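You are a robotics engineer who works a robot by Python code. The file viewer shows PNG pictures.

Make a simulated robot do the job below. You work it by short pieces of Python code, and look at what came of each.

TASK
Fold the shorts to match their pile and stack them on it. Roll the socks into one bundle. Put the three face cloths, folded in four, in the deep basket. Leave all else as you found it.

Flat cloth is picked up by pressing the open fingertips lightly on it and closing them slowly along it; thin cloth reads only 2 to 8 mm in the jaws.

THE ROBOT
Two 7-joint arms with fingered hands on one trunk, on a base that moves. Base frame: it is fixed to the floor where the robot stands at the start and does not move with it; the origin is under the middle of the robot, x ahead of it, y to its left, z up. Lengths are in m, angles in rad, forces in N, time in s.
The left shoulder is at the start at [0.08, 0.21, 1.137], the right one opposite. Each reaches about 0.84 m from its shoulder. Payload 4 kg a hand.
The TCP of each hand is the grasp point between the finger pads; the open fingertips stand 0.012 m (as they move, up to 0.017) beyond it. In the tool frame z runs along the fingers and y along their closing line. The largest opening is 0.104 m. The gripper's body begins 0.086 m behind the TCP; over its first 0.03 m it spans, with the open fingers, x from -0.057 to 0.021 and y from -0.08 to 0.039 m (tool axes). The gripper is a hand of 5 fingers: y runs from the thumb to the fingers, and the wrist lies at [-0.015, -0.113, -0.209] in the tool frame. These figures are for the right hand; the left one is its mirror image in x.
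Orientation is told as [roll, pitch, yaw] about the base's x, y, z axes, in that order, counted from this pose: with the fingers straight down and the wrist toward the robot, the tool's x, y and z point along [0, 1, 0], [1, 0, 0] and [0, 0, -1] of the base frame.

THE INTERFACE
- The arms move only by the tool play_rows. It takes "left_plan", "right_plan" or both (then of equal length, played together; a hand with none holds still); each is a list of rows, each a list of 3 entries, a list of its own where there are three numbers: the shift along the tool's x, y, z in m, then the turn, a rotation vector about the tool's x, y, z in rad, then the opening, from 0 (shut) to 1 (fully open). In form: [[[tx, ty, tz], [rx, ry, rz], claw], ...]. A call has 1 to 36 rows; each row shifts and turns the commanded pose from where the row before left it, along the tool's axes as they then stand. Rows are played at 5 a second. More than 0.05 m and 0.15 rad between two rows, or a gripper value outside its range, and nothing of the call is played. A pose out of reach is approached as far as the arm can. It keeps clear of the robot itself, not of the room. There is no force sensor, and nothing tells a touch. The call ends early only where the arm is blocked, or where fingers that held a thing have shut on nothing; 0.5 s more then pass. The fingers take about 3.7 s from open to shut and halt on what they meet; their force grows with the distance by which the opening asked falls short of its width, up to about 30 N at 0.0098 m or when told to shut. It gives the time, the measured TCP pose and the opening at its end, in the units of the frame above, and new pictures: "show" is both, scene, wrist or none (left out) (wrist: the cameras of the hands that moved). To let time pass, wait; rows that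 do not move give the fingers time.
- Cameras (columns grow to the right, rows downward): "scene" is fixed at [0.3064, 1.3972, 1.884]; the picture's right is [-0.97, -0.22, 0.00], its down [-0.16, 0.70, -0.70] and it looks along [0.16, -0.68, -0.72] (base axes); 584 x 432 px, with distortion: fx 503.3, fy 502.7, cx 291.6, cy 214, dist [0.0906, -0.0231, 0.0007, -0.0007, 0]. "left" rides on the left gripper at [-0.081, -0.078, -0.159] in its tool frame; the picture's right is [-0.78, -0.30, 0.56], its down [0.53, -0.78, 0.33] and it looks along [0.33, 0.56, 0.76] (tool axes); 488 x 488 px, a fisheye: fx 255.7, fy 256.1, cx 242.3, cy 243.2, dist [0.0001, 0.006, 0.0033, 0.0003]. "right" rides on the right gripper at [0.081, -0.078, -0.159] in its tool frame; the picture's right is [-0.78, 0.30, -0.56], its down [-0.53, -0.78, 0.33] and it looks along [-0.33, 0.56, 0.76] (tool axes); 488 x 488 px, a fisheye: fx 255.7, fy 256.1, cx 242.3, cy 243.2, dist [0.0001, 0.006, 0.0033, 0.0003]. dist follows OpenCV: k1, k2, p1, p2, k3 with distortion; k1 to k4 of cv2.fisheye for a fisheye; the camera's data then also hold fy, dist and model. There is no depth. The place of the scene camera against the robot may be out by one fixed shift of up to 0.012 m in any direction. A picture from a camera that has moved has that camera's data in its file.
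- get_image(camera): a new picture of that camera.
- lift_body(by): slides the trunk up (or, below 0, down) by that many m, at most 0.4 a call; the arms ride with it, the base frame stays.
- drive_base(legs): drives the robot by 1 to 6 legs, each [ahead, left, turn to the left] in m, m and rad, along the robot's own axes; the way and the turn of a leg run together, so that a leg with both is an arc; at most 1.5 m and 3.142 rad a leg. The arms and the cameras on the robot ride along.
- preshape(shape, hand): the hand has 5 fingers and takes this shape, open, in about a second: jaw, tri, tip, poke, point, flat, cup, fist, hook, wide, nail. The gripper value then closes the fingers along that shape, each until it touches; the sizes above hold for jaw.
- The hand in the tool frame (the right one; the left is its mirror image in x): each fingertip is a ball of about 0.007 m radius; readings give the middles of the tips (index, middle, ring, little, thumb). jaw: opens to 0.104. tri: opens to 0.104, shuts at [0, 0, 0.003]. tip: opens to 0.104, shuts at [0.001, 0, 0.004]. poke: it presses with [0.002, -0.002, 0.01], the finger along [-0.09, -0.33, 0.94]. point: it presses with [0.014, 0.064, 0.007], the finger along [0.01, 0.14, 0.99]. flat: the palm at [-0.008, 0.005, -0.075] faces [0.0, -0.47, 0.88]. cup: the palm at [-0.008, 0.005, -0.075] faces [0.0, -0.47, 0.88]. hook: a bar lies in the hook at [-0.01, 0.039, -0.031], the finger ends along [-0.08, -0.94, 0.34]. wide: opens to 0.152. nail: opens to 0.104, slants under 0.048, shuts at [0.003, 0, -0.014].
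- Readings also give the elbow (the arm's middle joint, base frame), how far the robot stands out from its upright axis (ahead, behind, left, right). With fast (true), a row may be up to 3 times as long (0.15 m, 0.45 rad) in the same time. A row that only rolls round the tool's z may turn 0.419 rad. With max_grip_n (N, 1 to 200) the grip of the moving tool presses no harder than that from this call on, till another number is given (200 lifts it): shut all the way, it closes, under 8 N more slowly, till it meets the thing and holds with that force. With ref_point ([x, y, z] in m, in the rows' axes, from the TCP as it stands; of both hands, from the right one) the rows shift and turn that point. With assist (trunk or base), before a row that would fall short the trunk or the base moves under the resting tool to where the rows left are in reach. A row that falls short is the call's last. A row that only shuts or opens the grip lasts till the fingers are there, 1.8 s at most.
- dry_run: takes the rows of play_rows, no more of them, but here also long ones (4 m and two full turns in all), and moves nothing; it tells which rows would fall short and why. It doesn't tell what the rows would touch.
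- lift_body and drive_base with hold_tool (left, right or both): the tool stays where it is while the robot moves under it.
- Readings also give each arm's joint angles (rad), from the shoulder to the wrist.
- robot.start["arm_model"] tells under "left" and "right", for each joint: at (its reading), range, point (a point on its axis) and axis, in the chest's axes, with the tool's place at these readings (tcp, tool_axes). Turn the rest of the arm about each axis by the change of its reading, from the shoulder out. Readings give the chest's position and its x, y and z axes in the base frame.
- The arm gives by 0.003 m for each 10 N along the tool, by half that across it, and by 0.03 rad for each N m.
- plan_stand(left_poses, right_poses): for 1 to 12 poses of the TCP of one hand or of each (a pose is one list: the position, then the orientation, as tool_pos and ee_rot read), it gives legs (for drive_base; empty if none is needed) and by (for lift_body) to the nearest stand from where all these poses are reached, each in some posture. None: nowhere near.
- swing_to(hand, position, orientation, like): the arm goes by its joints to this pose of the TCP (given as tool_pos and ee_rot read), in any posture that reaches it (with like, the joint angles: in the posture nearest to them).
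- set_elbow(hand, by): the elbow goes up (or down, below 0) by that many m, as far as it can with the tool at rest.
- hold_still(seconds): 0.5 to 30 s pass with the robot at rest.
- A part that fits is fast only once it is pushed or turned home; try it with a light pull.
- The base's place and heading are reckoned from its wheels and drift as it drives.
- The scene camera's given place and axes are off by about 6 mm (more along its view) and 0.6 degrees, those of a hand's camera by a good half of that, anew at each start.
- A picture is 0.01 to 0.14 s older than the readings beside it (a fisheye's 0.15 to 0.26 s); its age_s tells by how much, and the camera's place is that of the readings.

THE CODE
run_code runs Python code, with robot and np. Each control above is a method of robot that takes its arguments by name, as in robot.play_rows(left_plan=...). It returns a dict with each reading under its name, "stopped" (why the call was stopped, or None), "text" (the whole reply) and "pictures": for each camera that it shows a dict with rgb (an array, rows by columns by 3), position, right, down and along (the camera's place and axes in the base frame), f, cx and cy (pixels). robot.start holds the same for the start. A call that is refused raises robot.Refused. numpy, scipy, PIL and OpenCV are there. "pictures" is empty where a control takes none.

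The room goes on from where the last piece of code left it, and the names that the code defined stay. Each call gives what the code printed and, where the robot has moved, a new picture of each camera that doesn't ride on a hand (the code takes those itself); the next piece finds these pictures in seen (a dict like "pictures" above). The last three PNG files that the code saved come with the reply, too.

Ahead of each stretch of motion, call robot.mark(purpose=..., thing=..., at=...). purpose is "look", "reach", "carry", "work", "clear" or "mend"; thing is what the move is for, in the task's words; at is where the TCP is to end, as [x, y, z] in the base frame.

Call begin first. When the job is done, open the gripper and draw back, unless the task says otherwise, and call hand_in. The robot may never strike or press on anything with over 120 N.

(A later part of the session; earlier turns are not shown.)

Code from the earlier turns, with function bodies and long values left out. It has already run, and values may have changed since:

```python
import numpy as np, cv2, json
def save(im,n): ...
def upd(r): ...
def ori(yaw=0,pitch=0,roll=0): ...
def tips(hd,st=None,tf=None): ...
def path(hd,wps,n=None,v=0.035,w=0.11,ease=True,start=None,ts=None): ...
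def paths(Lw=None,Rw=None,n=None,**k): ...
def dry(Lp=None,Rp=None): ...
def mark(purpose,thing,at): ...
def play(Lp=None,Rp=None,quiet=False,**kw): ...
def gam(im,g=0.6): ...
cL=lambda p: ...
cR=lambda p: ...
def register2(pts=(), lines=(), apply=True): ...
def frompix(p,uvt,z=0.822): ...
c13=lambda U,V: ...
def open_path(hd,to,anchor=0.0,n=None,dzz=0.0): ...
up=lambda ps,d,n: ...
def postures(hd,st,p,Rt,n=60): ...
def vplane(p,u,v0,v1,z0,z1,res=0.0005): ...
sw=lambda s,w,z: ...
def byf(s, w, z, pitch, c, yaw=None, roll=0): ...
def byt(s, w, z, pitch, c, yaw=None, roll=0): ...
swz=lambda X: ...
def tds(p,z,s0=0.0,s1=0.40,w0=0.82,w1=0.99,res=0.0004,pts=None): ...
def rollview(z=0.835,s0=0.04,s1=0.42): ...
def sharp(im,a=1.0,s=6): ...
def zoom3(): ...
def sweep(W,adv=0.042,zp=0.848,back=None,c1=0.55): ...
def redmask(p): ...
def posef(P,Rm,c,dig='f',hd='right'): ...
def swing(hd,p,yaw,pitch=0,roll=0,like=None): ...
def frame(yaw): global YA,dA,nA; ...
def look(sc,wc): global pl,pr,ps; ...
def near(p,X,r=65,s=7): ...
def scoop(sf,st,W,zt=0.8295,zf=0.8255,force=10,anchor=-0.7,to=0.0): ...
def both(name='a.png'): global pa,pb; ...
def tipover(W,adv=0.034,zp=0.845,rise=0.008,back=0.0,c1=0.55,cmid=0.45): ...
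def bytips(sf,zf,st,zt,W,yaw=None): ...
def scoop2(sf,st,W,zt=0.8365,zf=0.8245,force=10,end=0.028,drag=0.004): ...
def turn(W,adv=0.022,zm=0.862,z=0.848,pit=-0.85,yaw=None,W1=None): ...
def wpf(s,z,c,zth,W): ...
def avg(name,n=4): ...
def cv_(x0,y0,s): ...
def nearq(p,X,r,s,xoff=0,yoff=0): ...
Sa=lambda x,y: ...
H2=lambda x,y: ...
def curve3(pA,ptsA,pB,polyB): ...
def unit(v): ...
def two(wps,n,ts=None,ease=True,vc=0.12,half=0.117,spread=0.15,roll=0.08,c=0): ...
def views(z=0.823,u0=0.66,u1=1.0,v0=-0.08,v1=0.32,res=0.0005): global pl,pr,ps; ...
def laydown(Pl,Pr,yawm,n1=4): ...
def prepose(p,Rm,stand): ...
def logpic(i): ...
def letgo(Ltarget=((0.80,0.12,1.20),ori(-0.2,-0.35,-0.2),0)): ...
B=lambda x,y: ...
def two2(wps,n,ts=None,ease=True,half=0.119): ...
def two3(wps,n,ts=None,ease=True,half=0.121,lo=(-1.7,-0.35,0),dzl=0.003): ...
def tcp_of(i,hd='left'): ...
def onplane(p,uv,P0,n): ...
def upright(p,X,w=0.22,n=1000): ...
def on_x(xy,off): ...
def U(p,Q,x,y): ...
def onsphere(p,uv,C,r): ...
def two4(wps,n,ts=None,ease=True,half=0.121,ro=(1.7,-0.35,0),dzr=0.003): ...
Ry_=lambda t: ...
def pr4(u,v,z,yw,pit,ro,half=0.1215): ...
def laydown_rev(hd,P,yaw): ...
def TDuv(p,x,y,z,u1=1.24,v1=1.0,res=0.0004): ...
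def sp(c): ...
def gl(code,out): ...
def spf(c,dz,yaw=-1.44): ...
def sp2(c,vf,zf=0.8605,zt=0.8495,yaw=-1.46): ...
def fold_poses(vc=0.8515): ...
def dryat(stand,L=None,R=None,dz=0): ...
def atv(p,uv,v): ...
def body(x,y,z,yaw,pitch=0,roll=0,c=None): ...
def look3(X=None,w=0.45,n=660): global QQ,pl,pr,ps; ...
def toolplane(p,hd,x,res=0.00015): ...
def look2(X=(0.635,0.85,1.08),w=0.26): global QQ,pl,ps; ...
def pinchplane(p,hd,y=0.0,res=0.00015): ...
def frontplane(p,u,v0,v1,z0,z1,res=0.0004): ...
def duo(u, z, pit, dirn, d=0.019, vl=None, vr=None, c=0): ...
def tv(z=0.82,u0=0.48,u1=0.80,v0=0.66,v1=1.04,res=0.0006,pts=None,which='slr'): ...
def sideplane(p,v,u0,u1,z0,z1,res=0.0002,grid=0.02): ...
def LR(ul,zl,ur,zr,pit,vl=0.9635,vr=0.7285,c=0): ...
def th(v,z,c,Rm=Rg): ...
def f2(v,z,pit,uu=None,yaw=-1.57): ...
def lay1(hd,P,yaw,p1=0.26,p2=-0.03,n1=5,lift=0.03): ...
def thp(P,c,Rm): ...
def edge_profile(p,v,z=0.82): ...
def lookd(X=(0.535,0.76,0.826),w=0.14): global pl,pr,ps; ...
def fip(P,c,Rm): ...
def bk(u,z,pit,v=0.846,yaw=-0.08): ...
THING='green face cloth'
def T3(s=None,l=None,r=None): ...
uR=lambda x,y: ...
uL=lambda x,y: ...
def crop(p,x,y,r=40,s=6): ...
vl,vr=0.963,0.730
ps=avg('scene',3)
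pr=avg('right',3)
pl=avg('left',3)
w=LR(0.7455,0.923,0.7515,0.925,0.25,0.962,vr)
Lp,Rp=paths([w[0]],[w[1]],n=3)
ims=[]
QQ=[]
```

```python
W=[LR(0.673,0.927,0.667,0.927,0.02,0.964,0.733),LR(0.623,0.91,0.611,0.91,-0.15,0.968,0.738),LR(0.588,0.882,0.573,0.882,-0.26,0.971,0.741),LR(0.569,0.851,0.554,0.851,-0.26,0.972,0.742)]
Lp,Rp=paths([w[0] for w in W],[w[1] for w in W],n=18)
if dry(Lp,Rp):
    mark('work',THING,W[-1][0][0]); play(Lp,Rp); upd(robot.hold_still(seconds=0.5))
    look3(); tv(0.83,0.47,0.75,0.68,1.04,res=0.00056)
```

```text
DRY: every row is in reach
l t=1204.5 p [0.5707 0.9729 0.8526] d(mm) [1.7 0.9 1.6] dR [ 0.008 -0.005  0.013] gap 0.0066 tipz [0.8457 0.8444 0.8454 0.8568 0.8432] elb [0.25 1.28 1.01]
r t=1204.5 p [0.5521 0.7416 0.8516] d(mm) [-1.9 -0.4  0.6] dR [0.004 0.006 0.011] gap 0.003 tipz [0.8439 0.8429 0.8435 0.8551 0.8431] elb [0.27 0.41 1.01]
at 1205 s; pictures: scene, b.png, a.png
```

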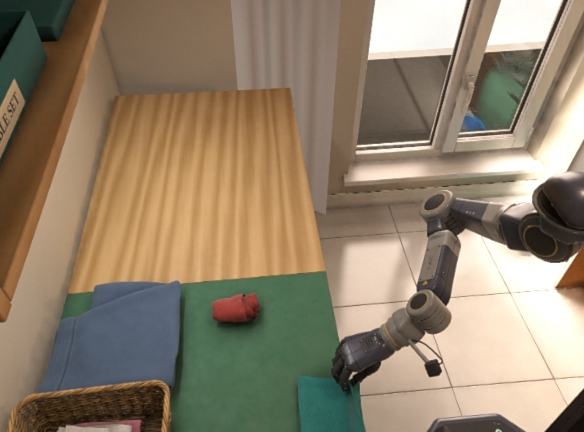

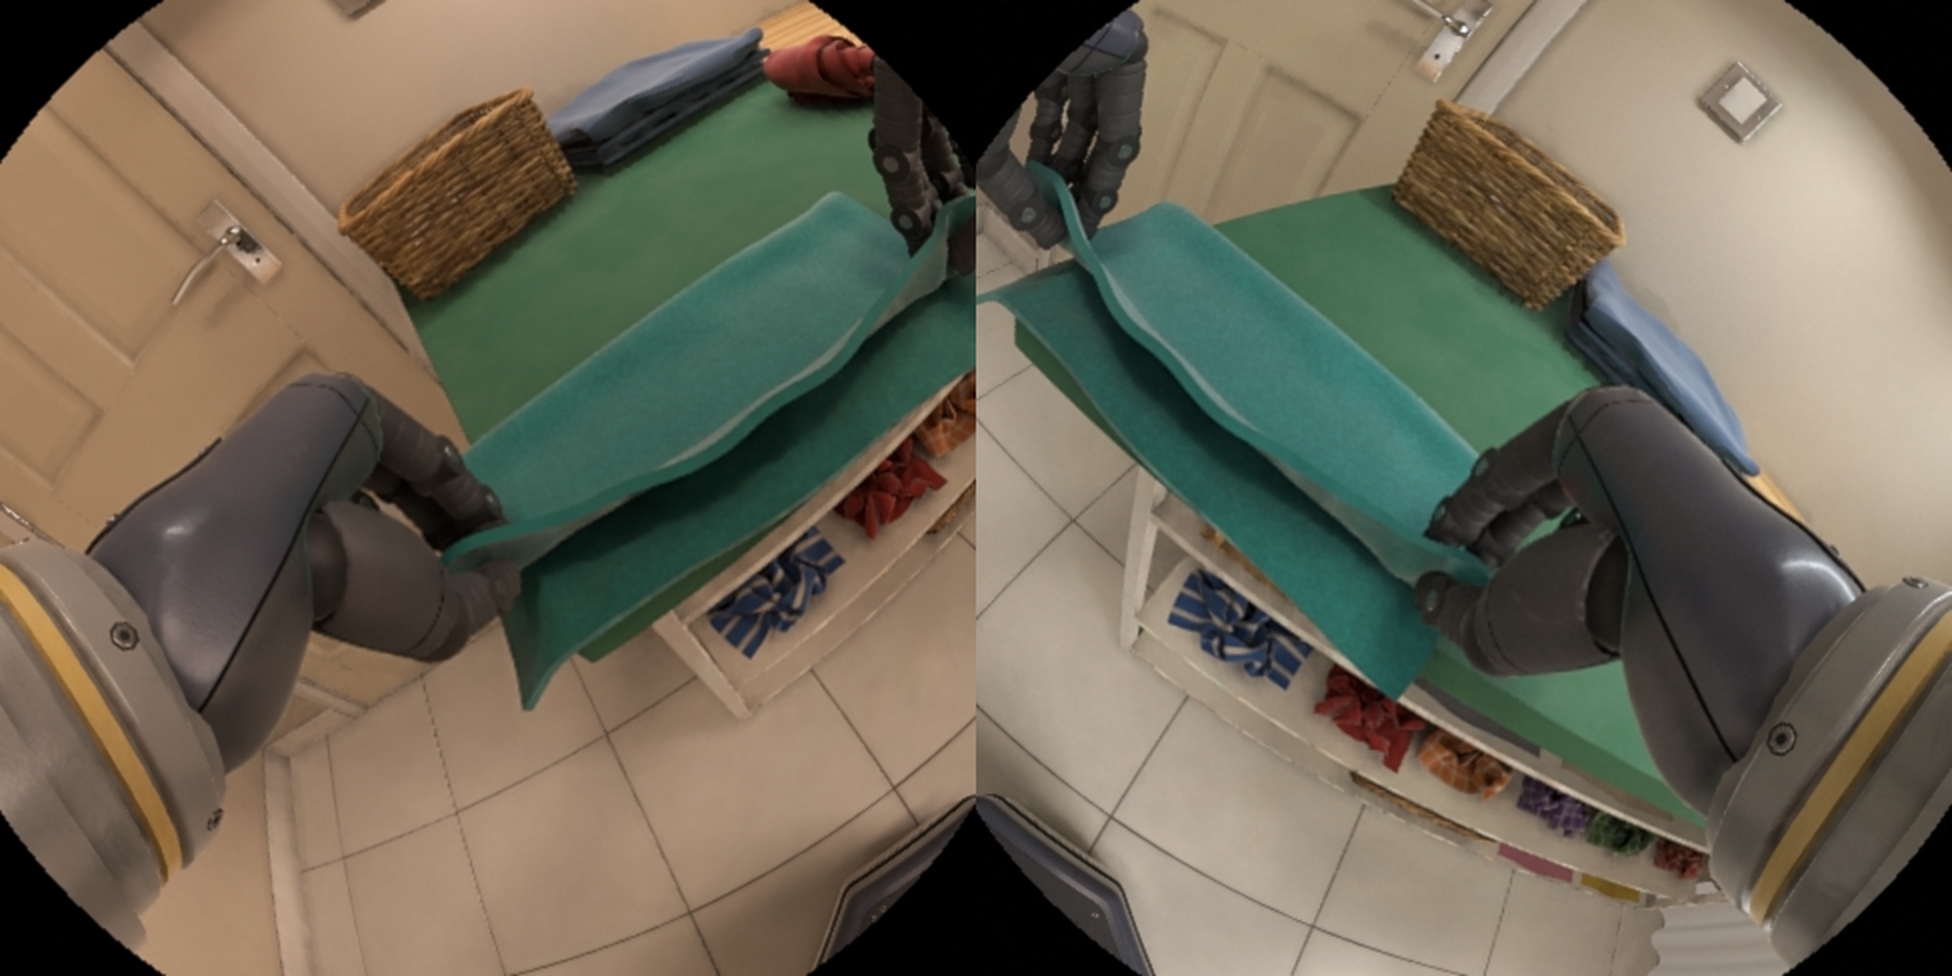

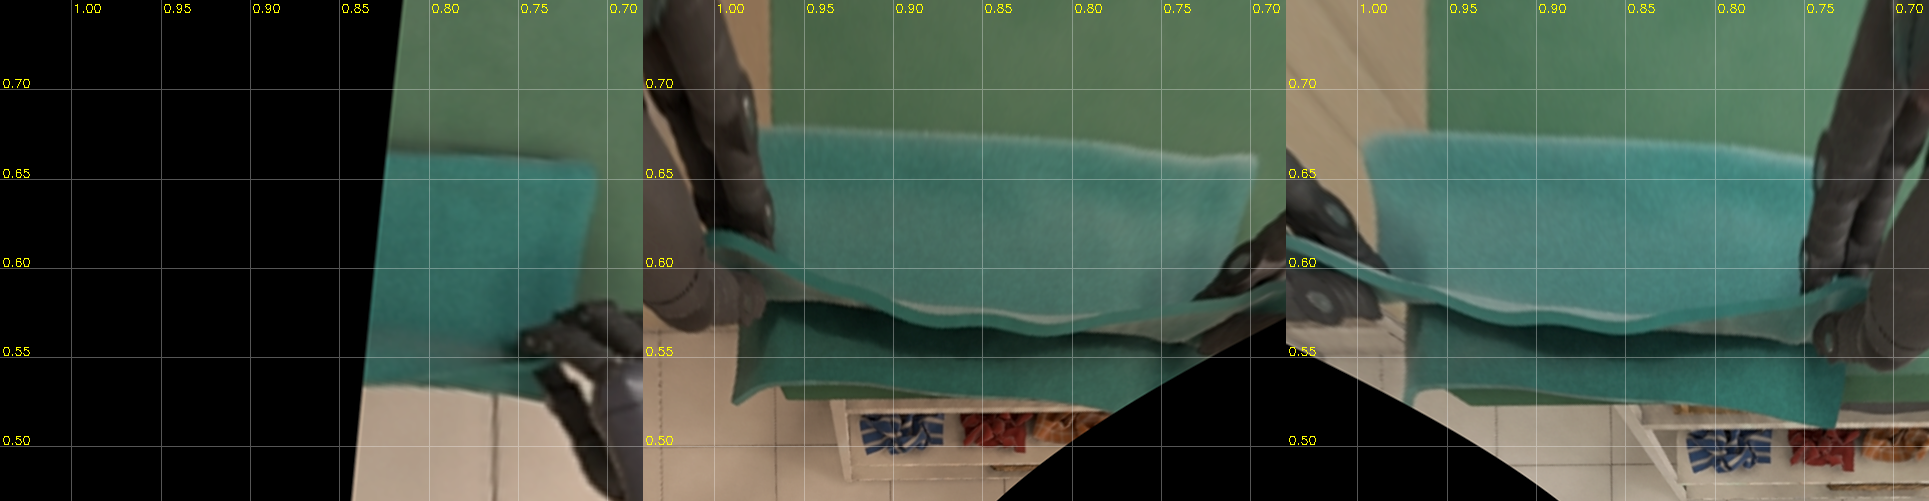

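```python
Lp=laydown_rev('left',(0.564,0.971,0.838),-0.15); Rp=laydown_rev('right',(0.553,0.7425,0.838),0.15)
if dry(Lp,Rp):
    mark('clear',THING,Lp[-1][0]); play(Lp,Rp); upd(robot.hold_still(seconds=0.5))
    look3(); tv(0.83,0.47,0.75,0.68,1.04,res=0.00056)
```

```text
DRY: every row is in reach
l t=1208.9 p [0.549  0.9756 0.8741] d(mm) [1.8 0.  2. ] dR [ 0.005 -0.012  0.012] gap 0.0455 tipz [0.8618 0.8629 0.8668 0.8792 0.8641] elb [0.31 1.27 1.04]
r t=1208.9 p [0.5348 0.738  0.8725] d(mm) [-1.5 -0.   0.4] dR [-0.     0.003  0.008] gap 0.0462 tipz [0.8604 0.8605 0.8648 0.8765 0.8635] elb [0.33 0.43 1.04]
at 1209 s; pictures: scene, b.png, a.png
```

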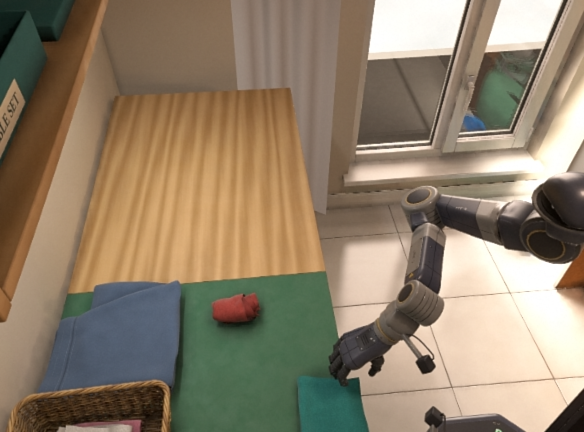

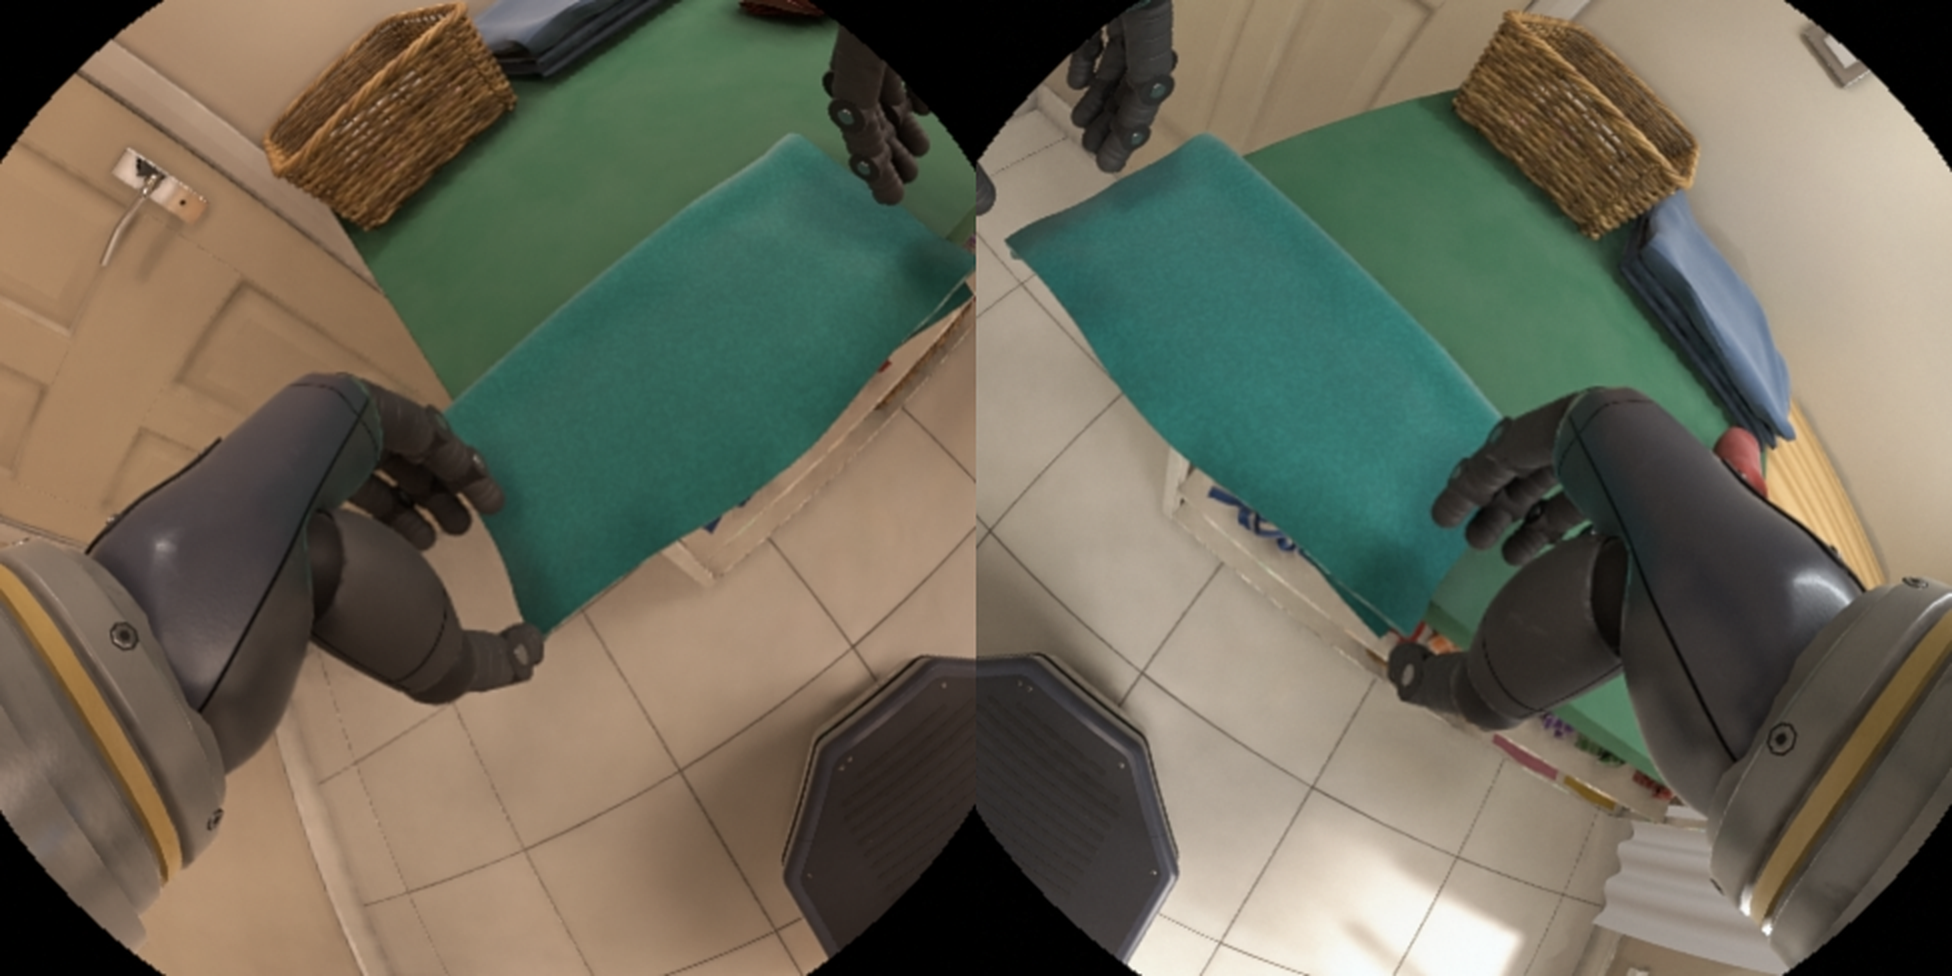

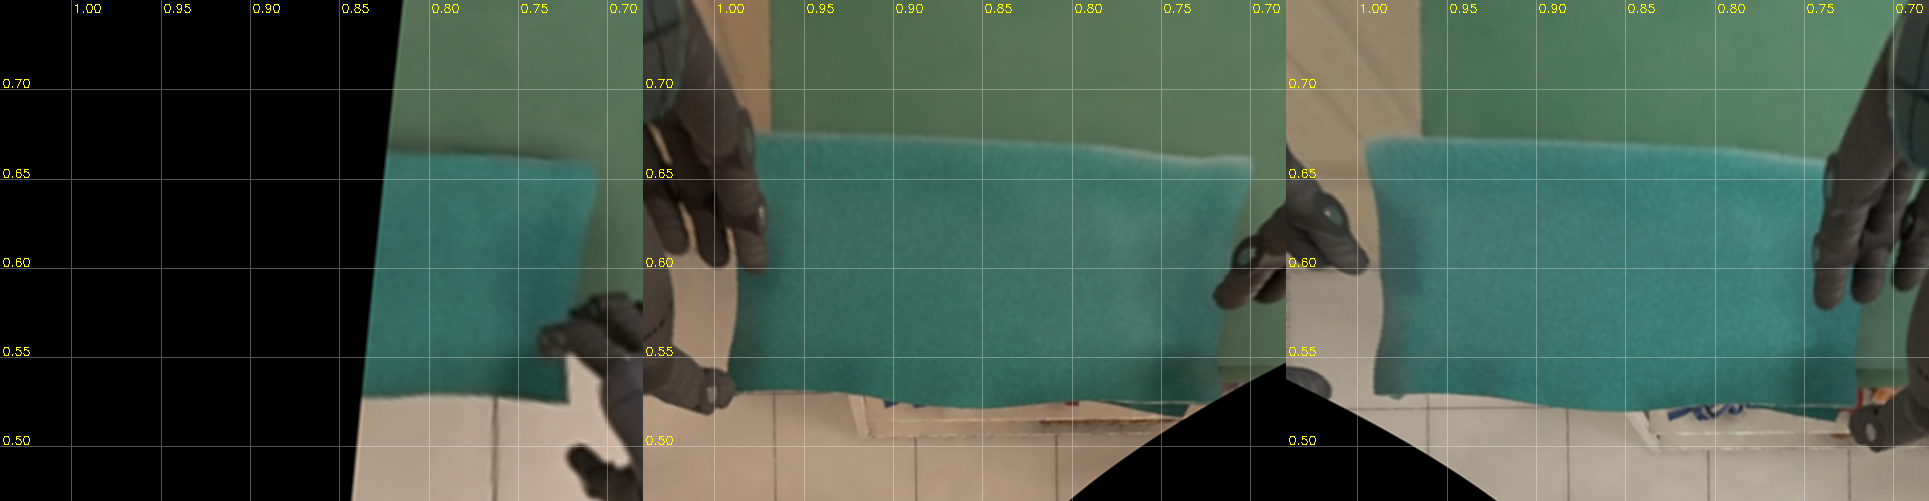

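```python
u=0.599
Lp=path('left',[((0.572,1.025,0.888),ori(-0.85,-0.3),0.42),((u,1.038,0.838),ori(-1.57,-0.75),0.4)],n=18)
Rp=path('right',[((0.52,0.68,0.90),ori(0.4,-0.05),0.4),((0.50,0.56,0.92),ori(0.75,-0.2),0.3)],n=18)
if dry(Lp,Rp):
    mark('reach',THING,(u,1.038,0.838)); play(Lp,Rp)
    look3((0.6,0.98,0.82),0.2); print(tips('left').round(4))
```

```text
DRY: every row is in reach
l t=1213.5 p [0.6004 1.0383 0.841 ] d(mm) [1.4 0.3 3. ] dR [ 0.008 -0.009  0.013] gap 0.0422 tipz [0.8497 0.8498 0.8541 0.8637 0.8116] elb [0.33 1.24 1.01]
r t=1213.5 p [0.4999 0.559  0.9202] d(mm) [-0.1 -1.   0.2] dR [0.004 0.005 0.002] gap 0.0307 tipz [0.9135 0.9143 0.9177 0.9296 0.9054] elb [0.11 0.35 1.11]
[[0.5944 1.0151 0.8567]
 [0.6118 1.015  0.8568]
 [0.6279 1.0175 0.8611]
 [0.643  1.0236 0.8707]
 [0.6007 1.0574 0.8186]]
at 1213 s; pictures: scene, b.png, a.png
```

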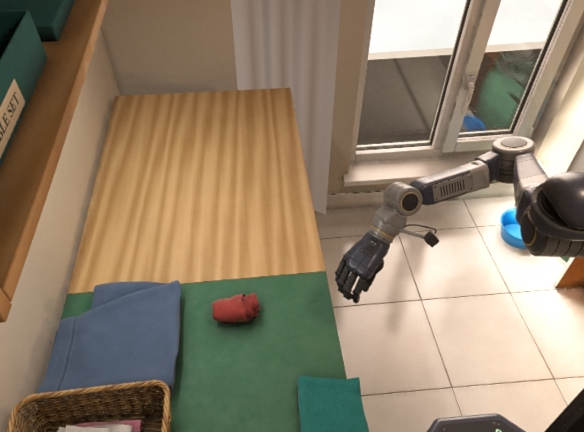

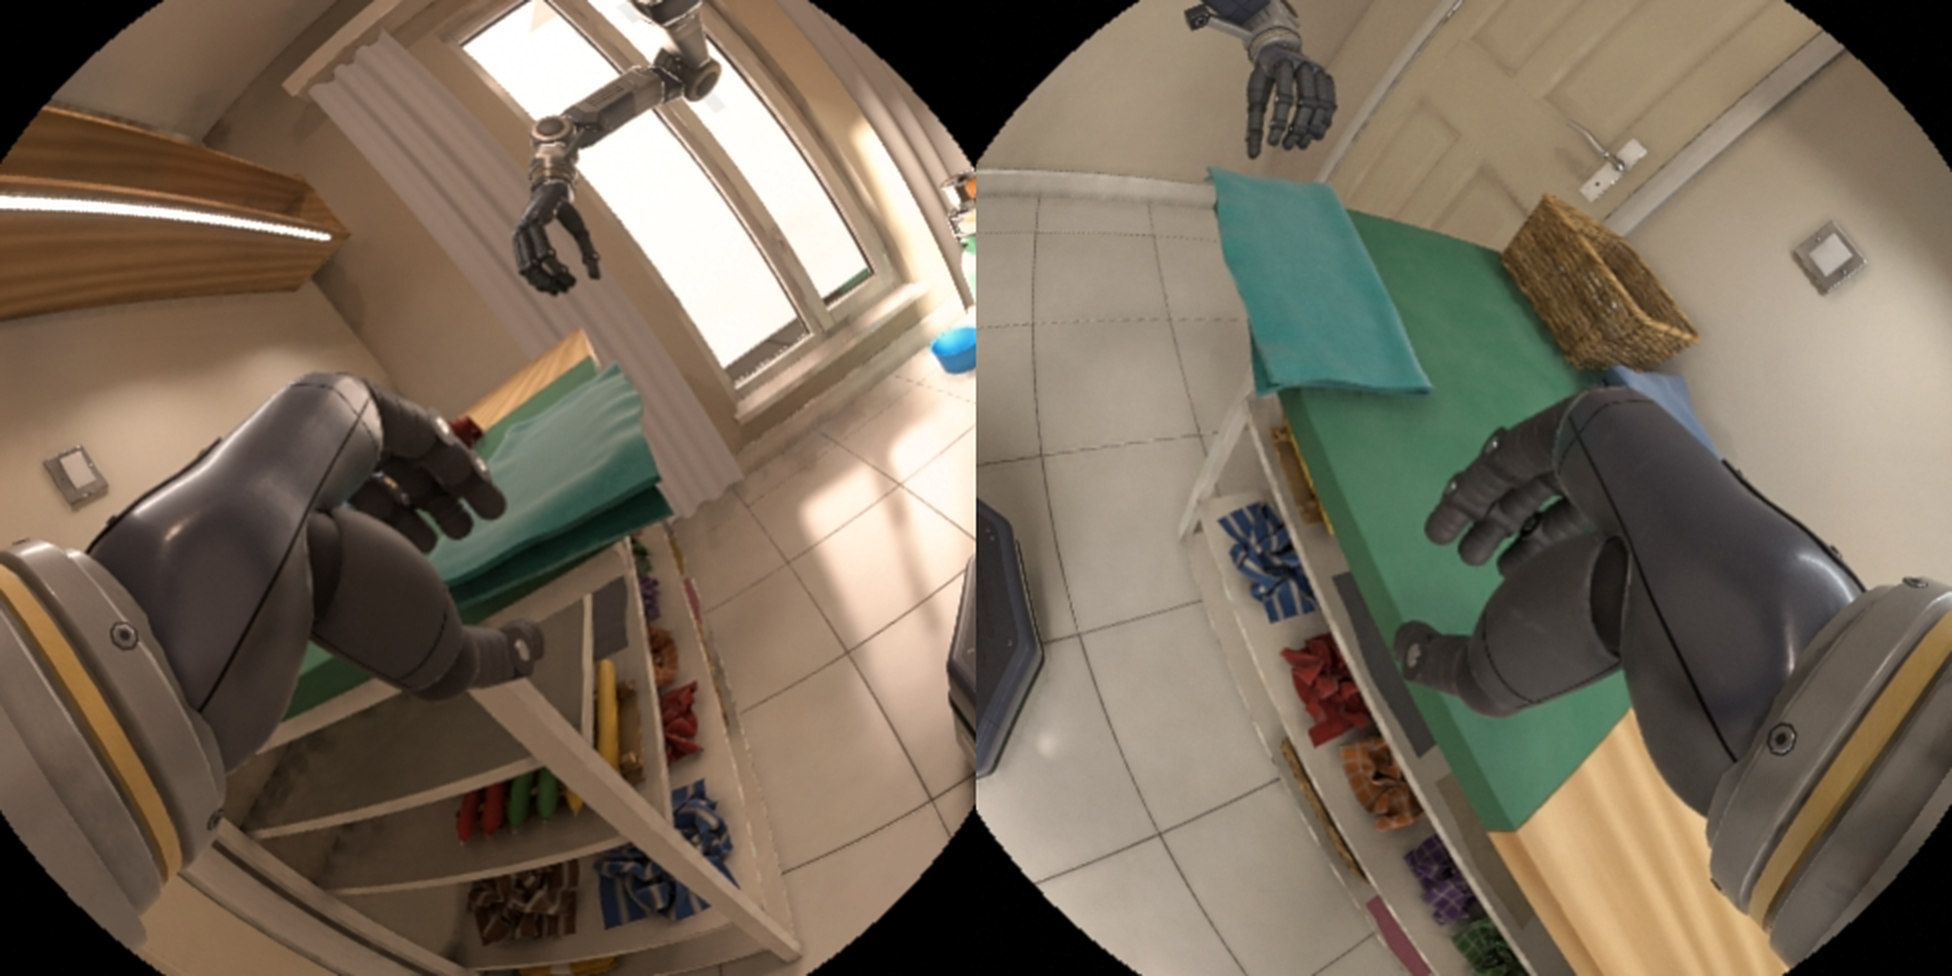

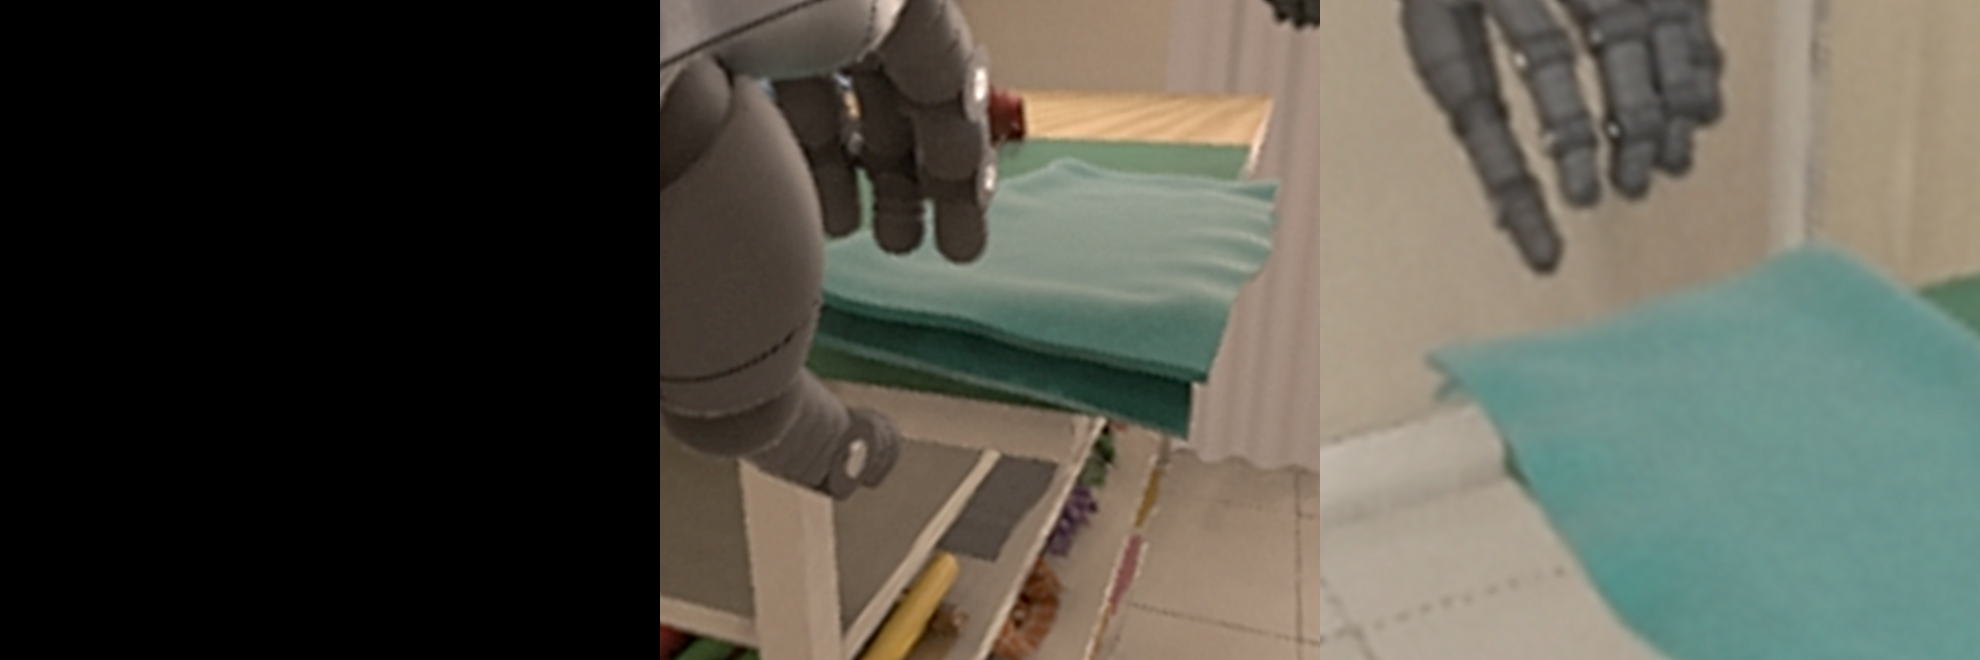

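```python
print('top corner',T3(None,(1207,378),(1428,355))); print('low corner',T3(None,(1187,437),(1438,398)))
for nm,xy in (('top',(900,312)),('top',(960,325)),('top',(1050,348)),('low',(850,345)),('low',(900,360)),('low',(950,374)),('low',(1050,400)),('tableb',(900,388))):
    print(nm,[np.round(atv(pl,U(pl,QQ[1],xy[0]-660,xy[1]),v),4) for v in (0.967,0.985,0.993)])
print(pl['position'])
```

```text
top corner (array([0.5343, 0.9962, 0.8196]), [0.0002, 0.0002])
low corner (array([0.5378, 0.9988, 0.8032]), [0.0, 0.0])
top [array([0.6364, 0.967 , 0.818 ]), array([0.6275, 0.985 , 0.8243]), array([0.6236, 0.993 , 0.827 ])]
top [array([0.615 , 0.967 , 0.8159]), array([0.6078, 0.985 , 0.8223]), array([0.6045, 0.993 , 0.8251])]
top [array([0.5846, 0.967 , 0.8117]), array([0.5797, 0.985 , 0.8184]), array([0.5775, 0.993 , 0.8214])]
low [array([0.656, 0.967, 0.804]), array([0.6456, 0.985 , 0.8113]), array([0.641 , 0.993 , 0.8146])]
low [array([0.6371, 0.967 , 0.8009]), array([0.6281, 0.985 , 0.8085]), array([0.6242, 0.993 , 0.8118])]
low [array([0.6188, 0.967 , 0.7983]), array([0.6113, 0.985 , 0.806 ]), array([0.6079, 0.993 , 0.8095])]
low [array([0.5842, 0.967 , 0.794 ]), array([0.5793, 0.985 , 0.8021]), array([0.5771, 0.993 , 0.8056])]
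tableb [array([0.6375, 0.967 , 0.7906]), array([0.6285, 0.985 , 0.7989]), array([0.6245, 0.993 , 0.8026])]
[0.5196 1.2031 0.9001]
at 1213 s; pictures: none, as the robot has not moved
```

```python
off=np.array([0.0014,0.0003,0.003]); RF=ori(-1.57,-0.75); u=0.599
S=path('left',[thp((u,1.016,0.796),0.55,RF),thp((u,0.981,0.795),0.56,RF)],n=9)
S+=path('left',[thp((u,0.979,0.810),0.35,RF),thp((u,0.977,0.822),0.17,RF),thp((u,0.975,0.827),0.0,RF)],n=13,start=S[-1],ease=False,ts=[0.37,0.69,1]); S+=[S[-1]]*2
if dry(S,None):
    mark('reach',THING,S[-1][0]); play(S,None,max_grip_n=14)
    look3((0.6,0.97,0.83),0.2); print(tips('left').round(4))
```

```text
DRY: every row is in reach
l t=1219.1 p [0.6    0.9692 0.836 ] d(mm) [2.4 0.6 2.2] dR [ 0.01  -0.007  0.011] gap 0.0168 tipz [0.8354 0.8371 0.837  0.846  0.8215] elb [0.32 1.23 1.  ]
[[0.5942 0.9573 0.8424]
 [0.6108 0.9576 0.8441]
 [0.627  0.9612 0.844 ]
 [0.6429 0.969  0.853 ]
 [0.5999 0.976  0.8285]]
at 1219 s; pictures: scene, b.png, a.png
```

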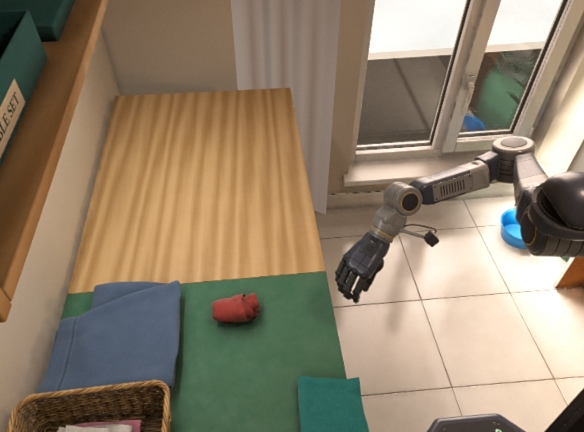

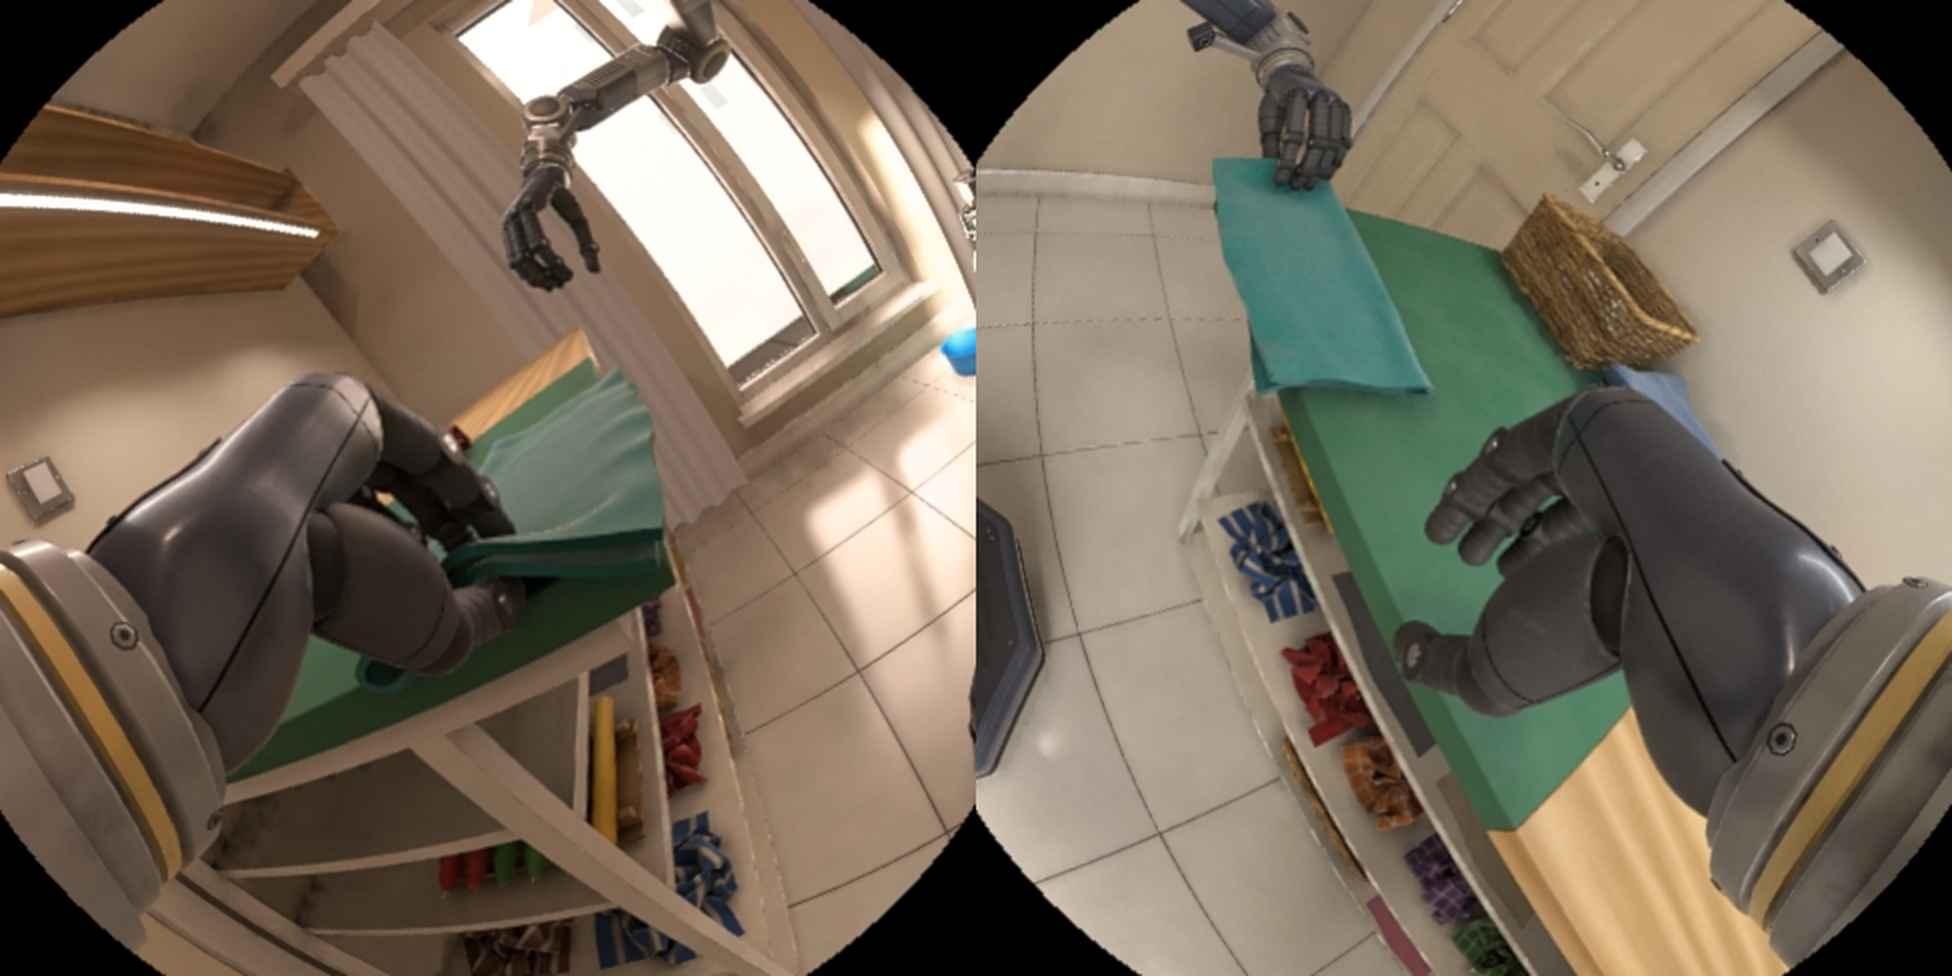

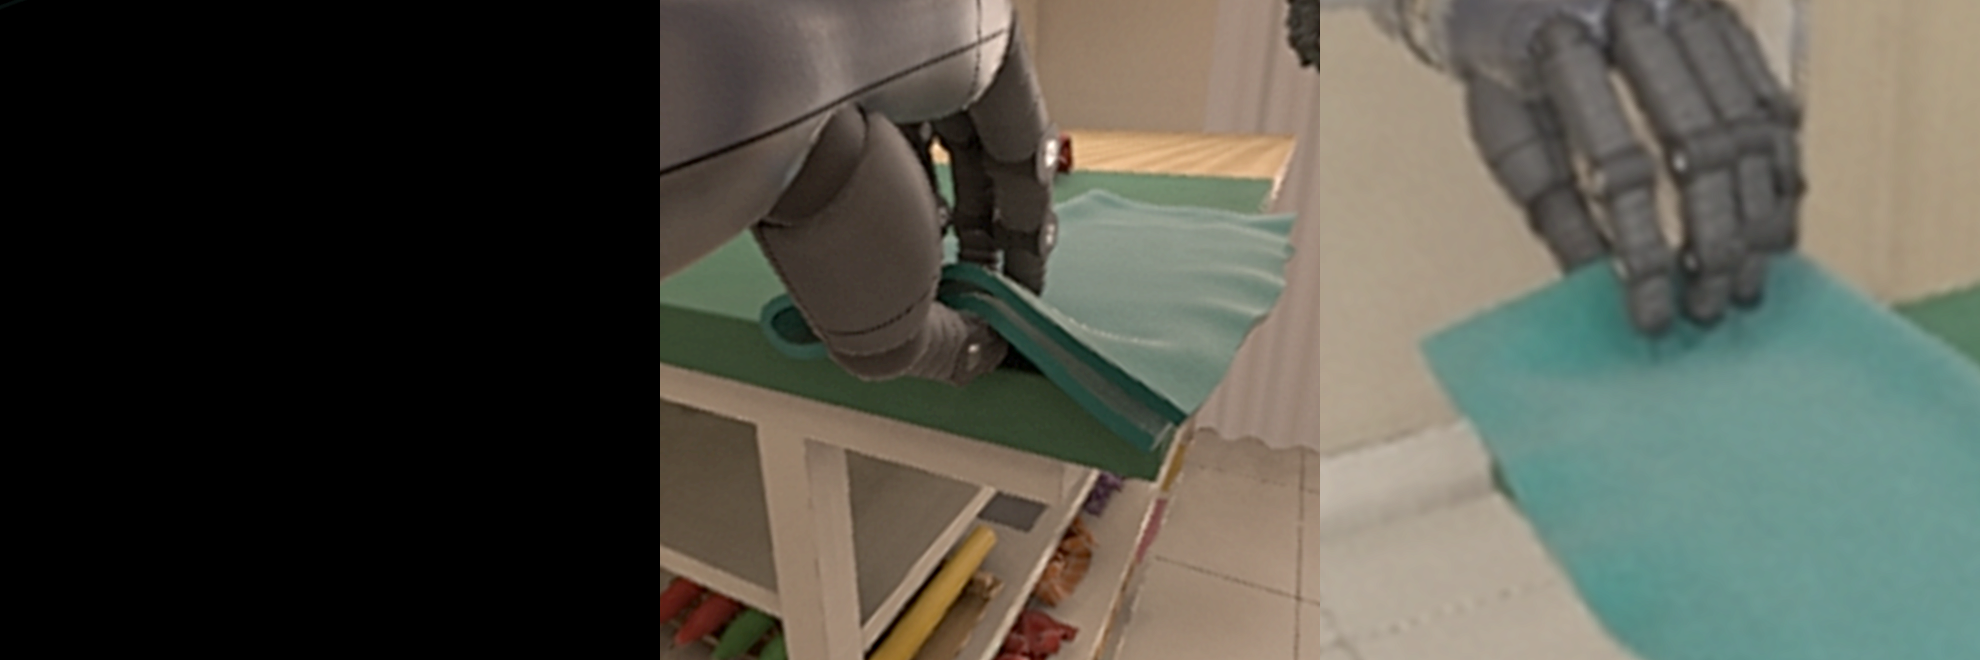

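```python
W=[f2(0.948,0.881,-0.62,0.597),f2(0.909,0.92,-0.35,0.595),f2(0.858,0.936,-0.02,0.593),f2(0.807,0.921,0.2,0.591),f2(0.774,0.888,0.28,0.590)]
S=path('left',W,n=22)
if dry(S,None):
    mark('work',THING,W[-1][0]); play(S,None); upd(robot.hold_still(seconds=0.5))
    look3((0.59,0.77,0.85),0.25); print(tips('left').round(4))
```

```text
DRY: every row is in reach
l t=1224.6 p [0.5953 0.7748 0.8896] d(mm) [5.3 0.8 1.6] dR [ 0.001 -0.011  0.016] gap 0.0056 tipz [0.8754 0.8769 0.8815 0.893  0.8824] elb [0.46 1.08 1.19]
[[0.5885 0.7664 0.8825]
 [0.605  0.7667 0.884 ]
 [0.6222 0.7703 0.8886]
 [0.638  0.7649 0.9001]
 [0.5935 0.7822 0.8895]]
at 1225 s; pictures: scene, b.png, a.png
```

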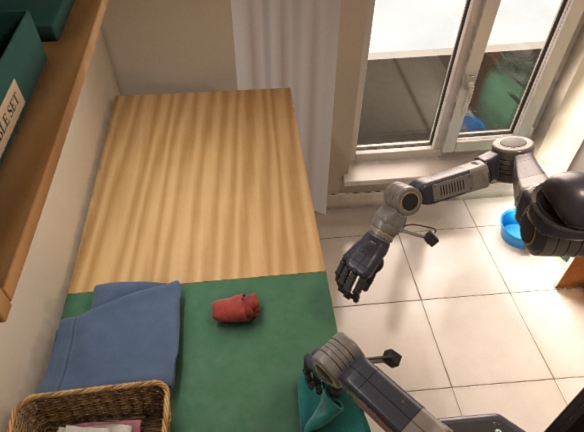

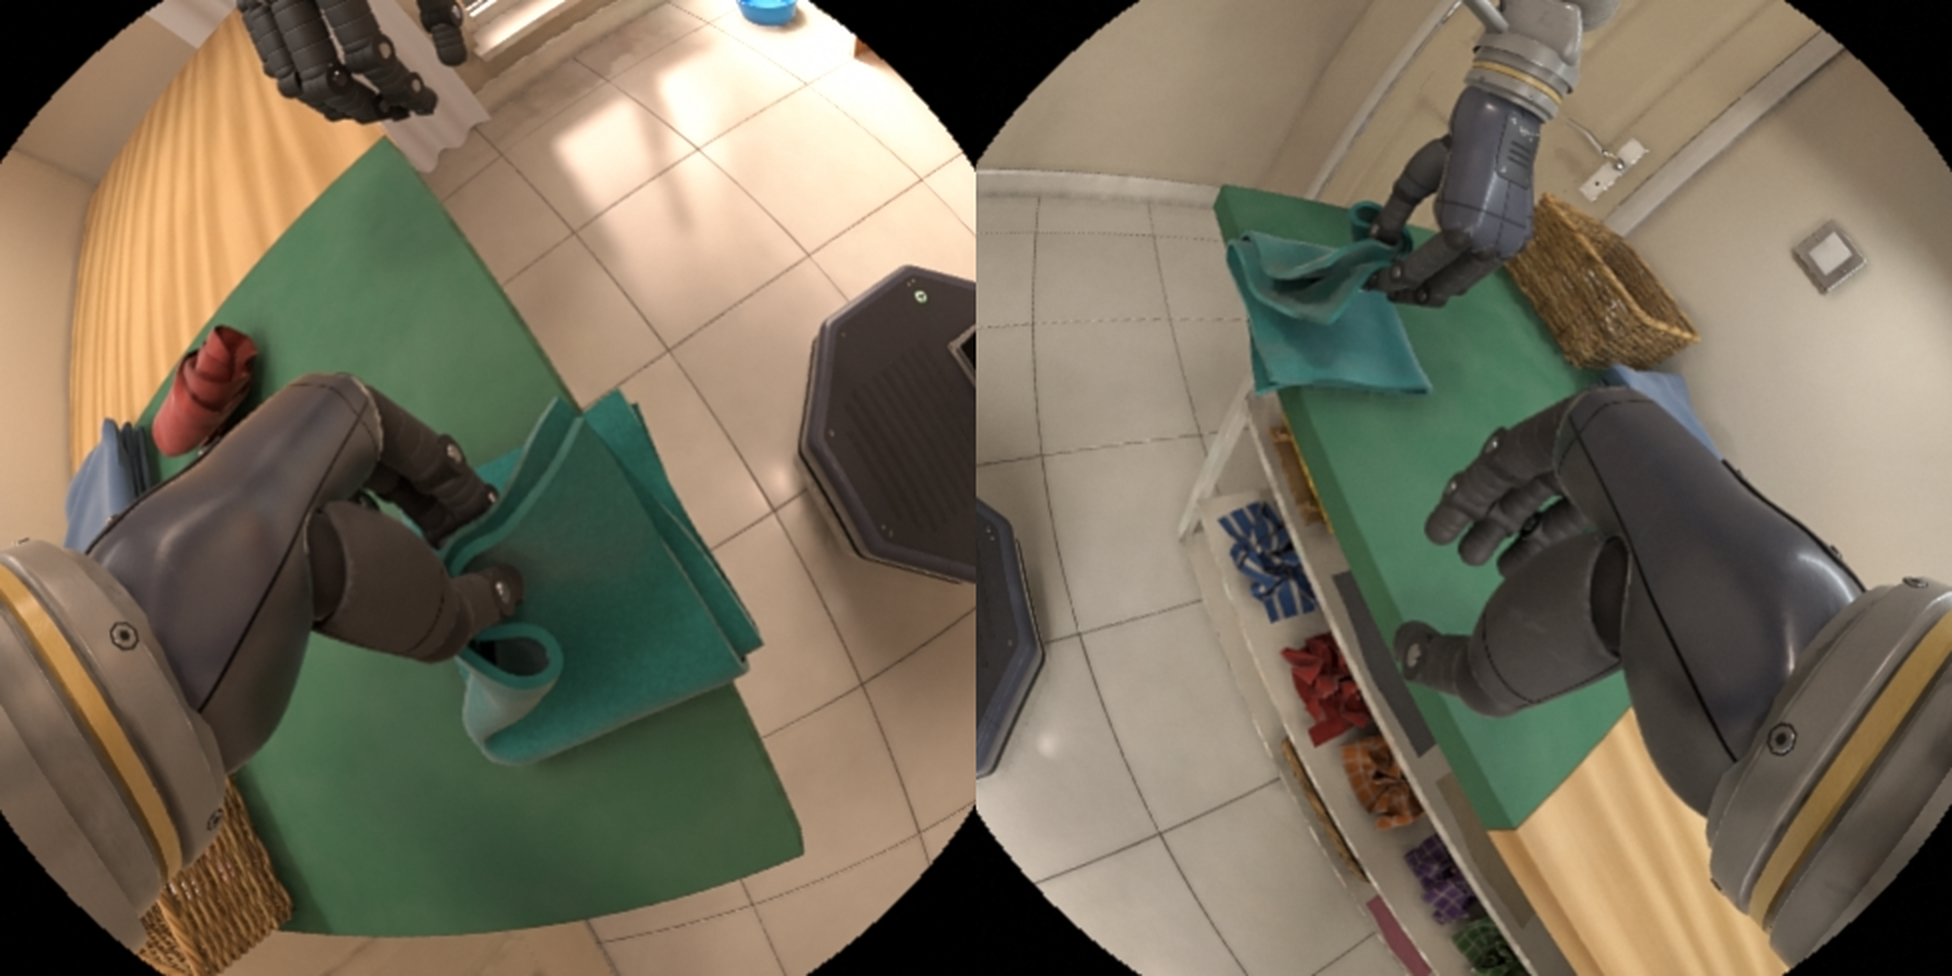

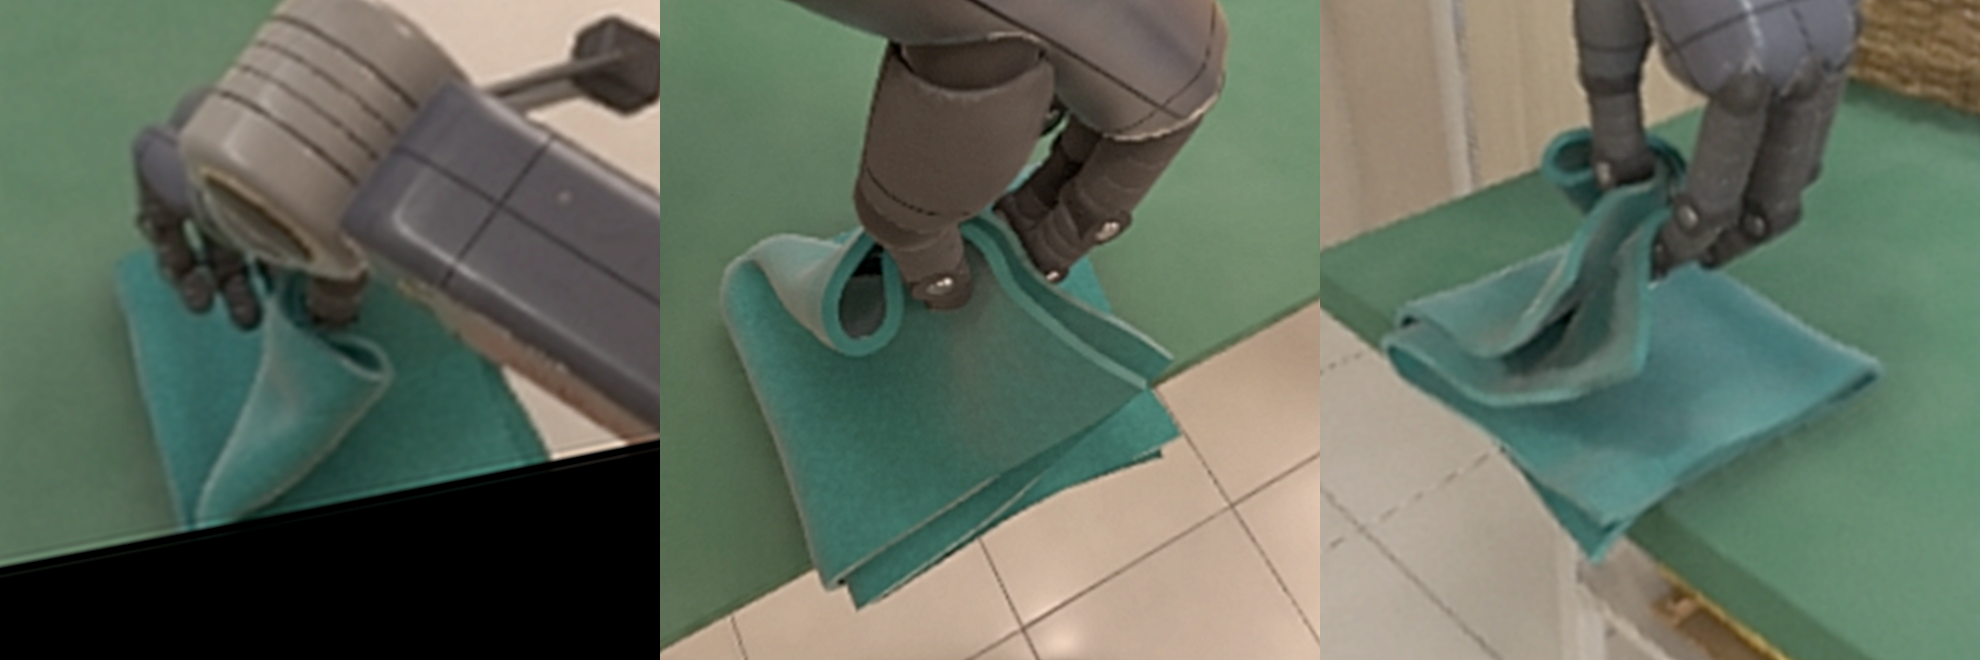

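```python
S=path('left',[(np.array([0.587,0.756,0.852]),ori(-1.85,0.26),0.0)],n=7)
if dry(S,None):
    mark('work',THING,S[-1][0]); play(S,None); upd(robot.hold_still(seconds=0.5))
    look3((0.59,0.77,0.85),0.25); print(tips('left').round(4))
```

```text
DRY: every row is in reach
l t=1227.0 p [0.5931 0.7566 0.8536] d(mm) [6.1 0.6 1.6] dR [ 0.006 -0.012  0.015] gap 0.0053 tipz [0.8395 0.8413 0.8455 0.8571 0.8463] elb [0.46 1.06 1.15]
[[0.5843 0.7504 0.8466]
 [0.6008 0.7473 0.8485]
 [0.6178 0.7451 0.8527]
 [0.6316 0.7356 0.8643]
 [0.5935 0.7644 0.8534]]
at 1228 s; pictures: scene, b.png, a.png
```

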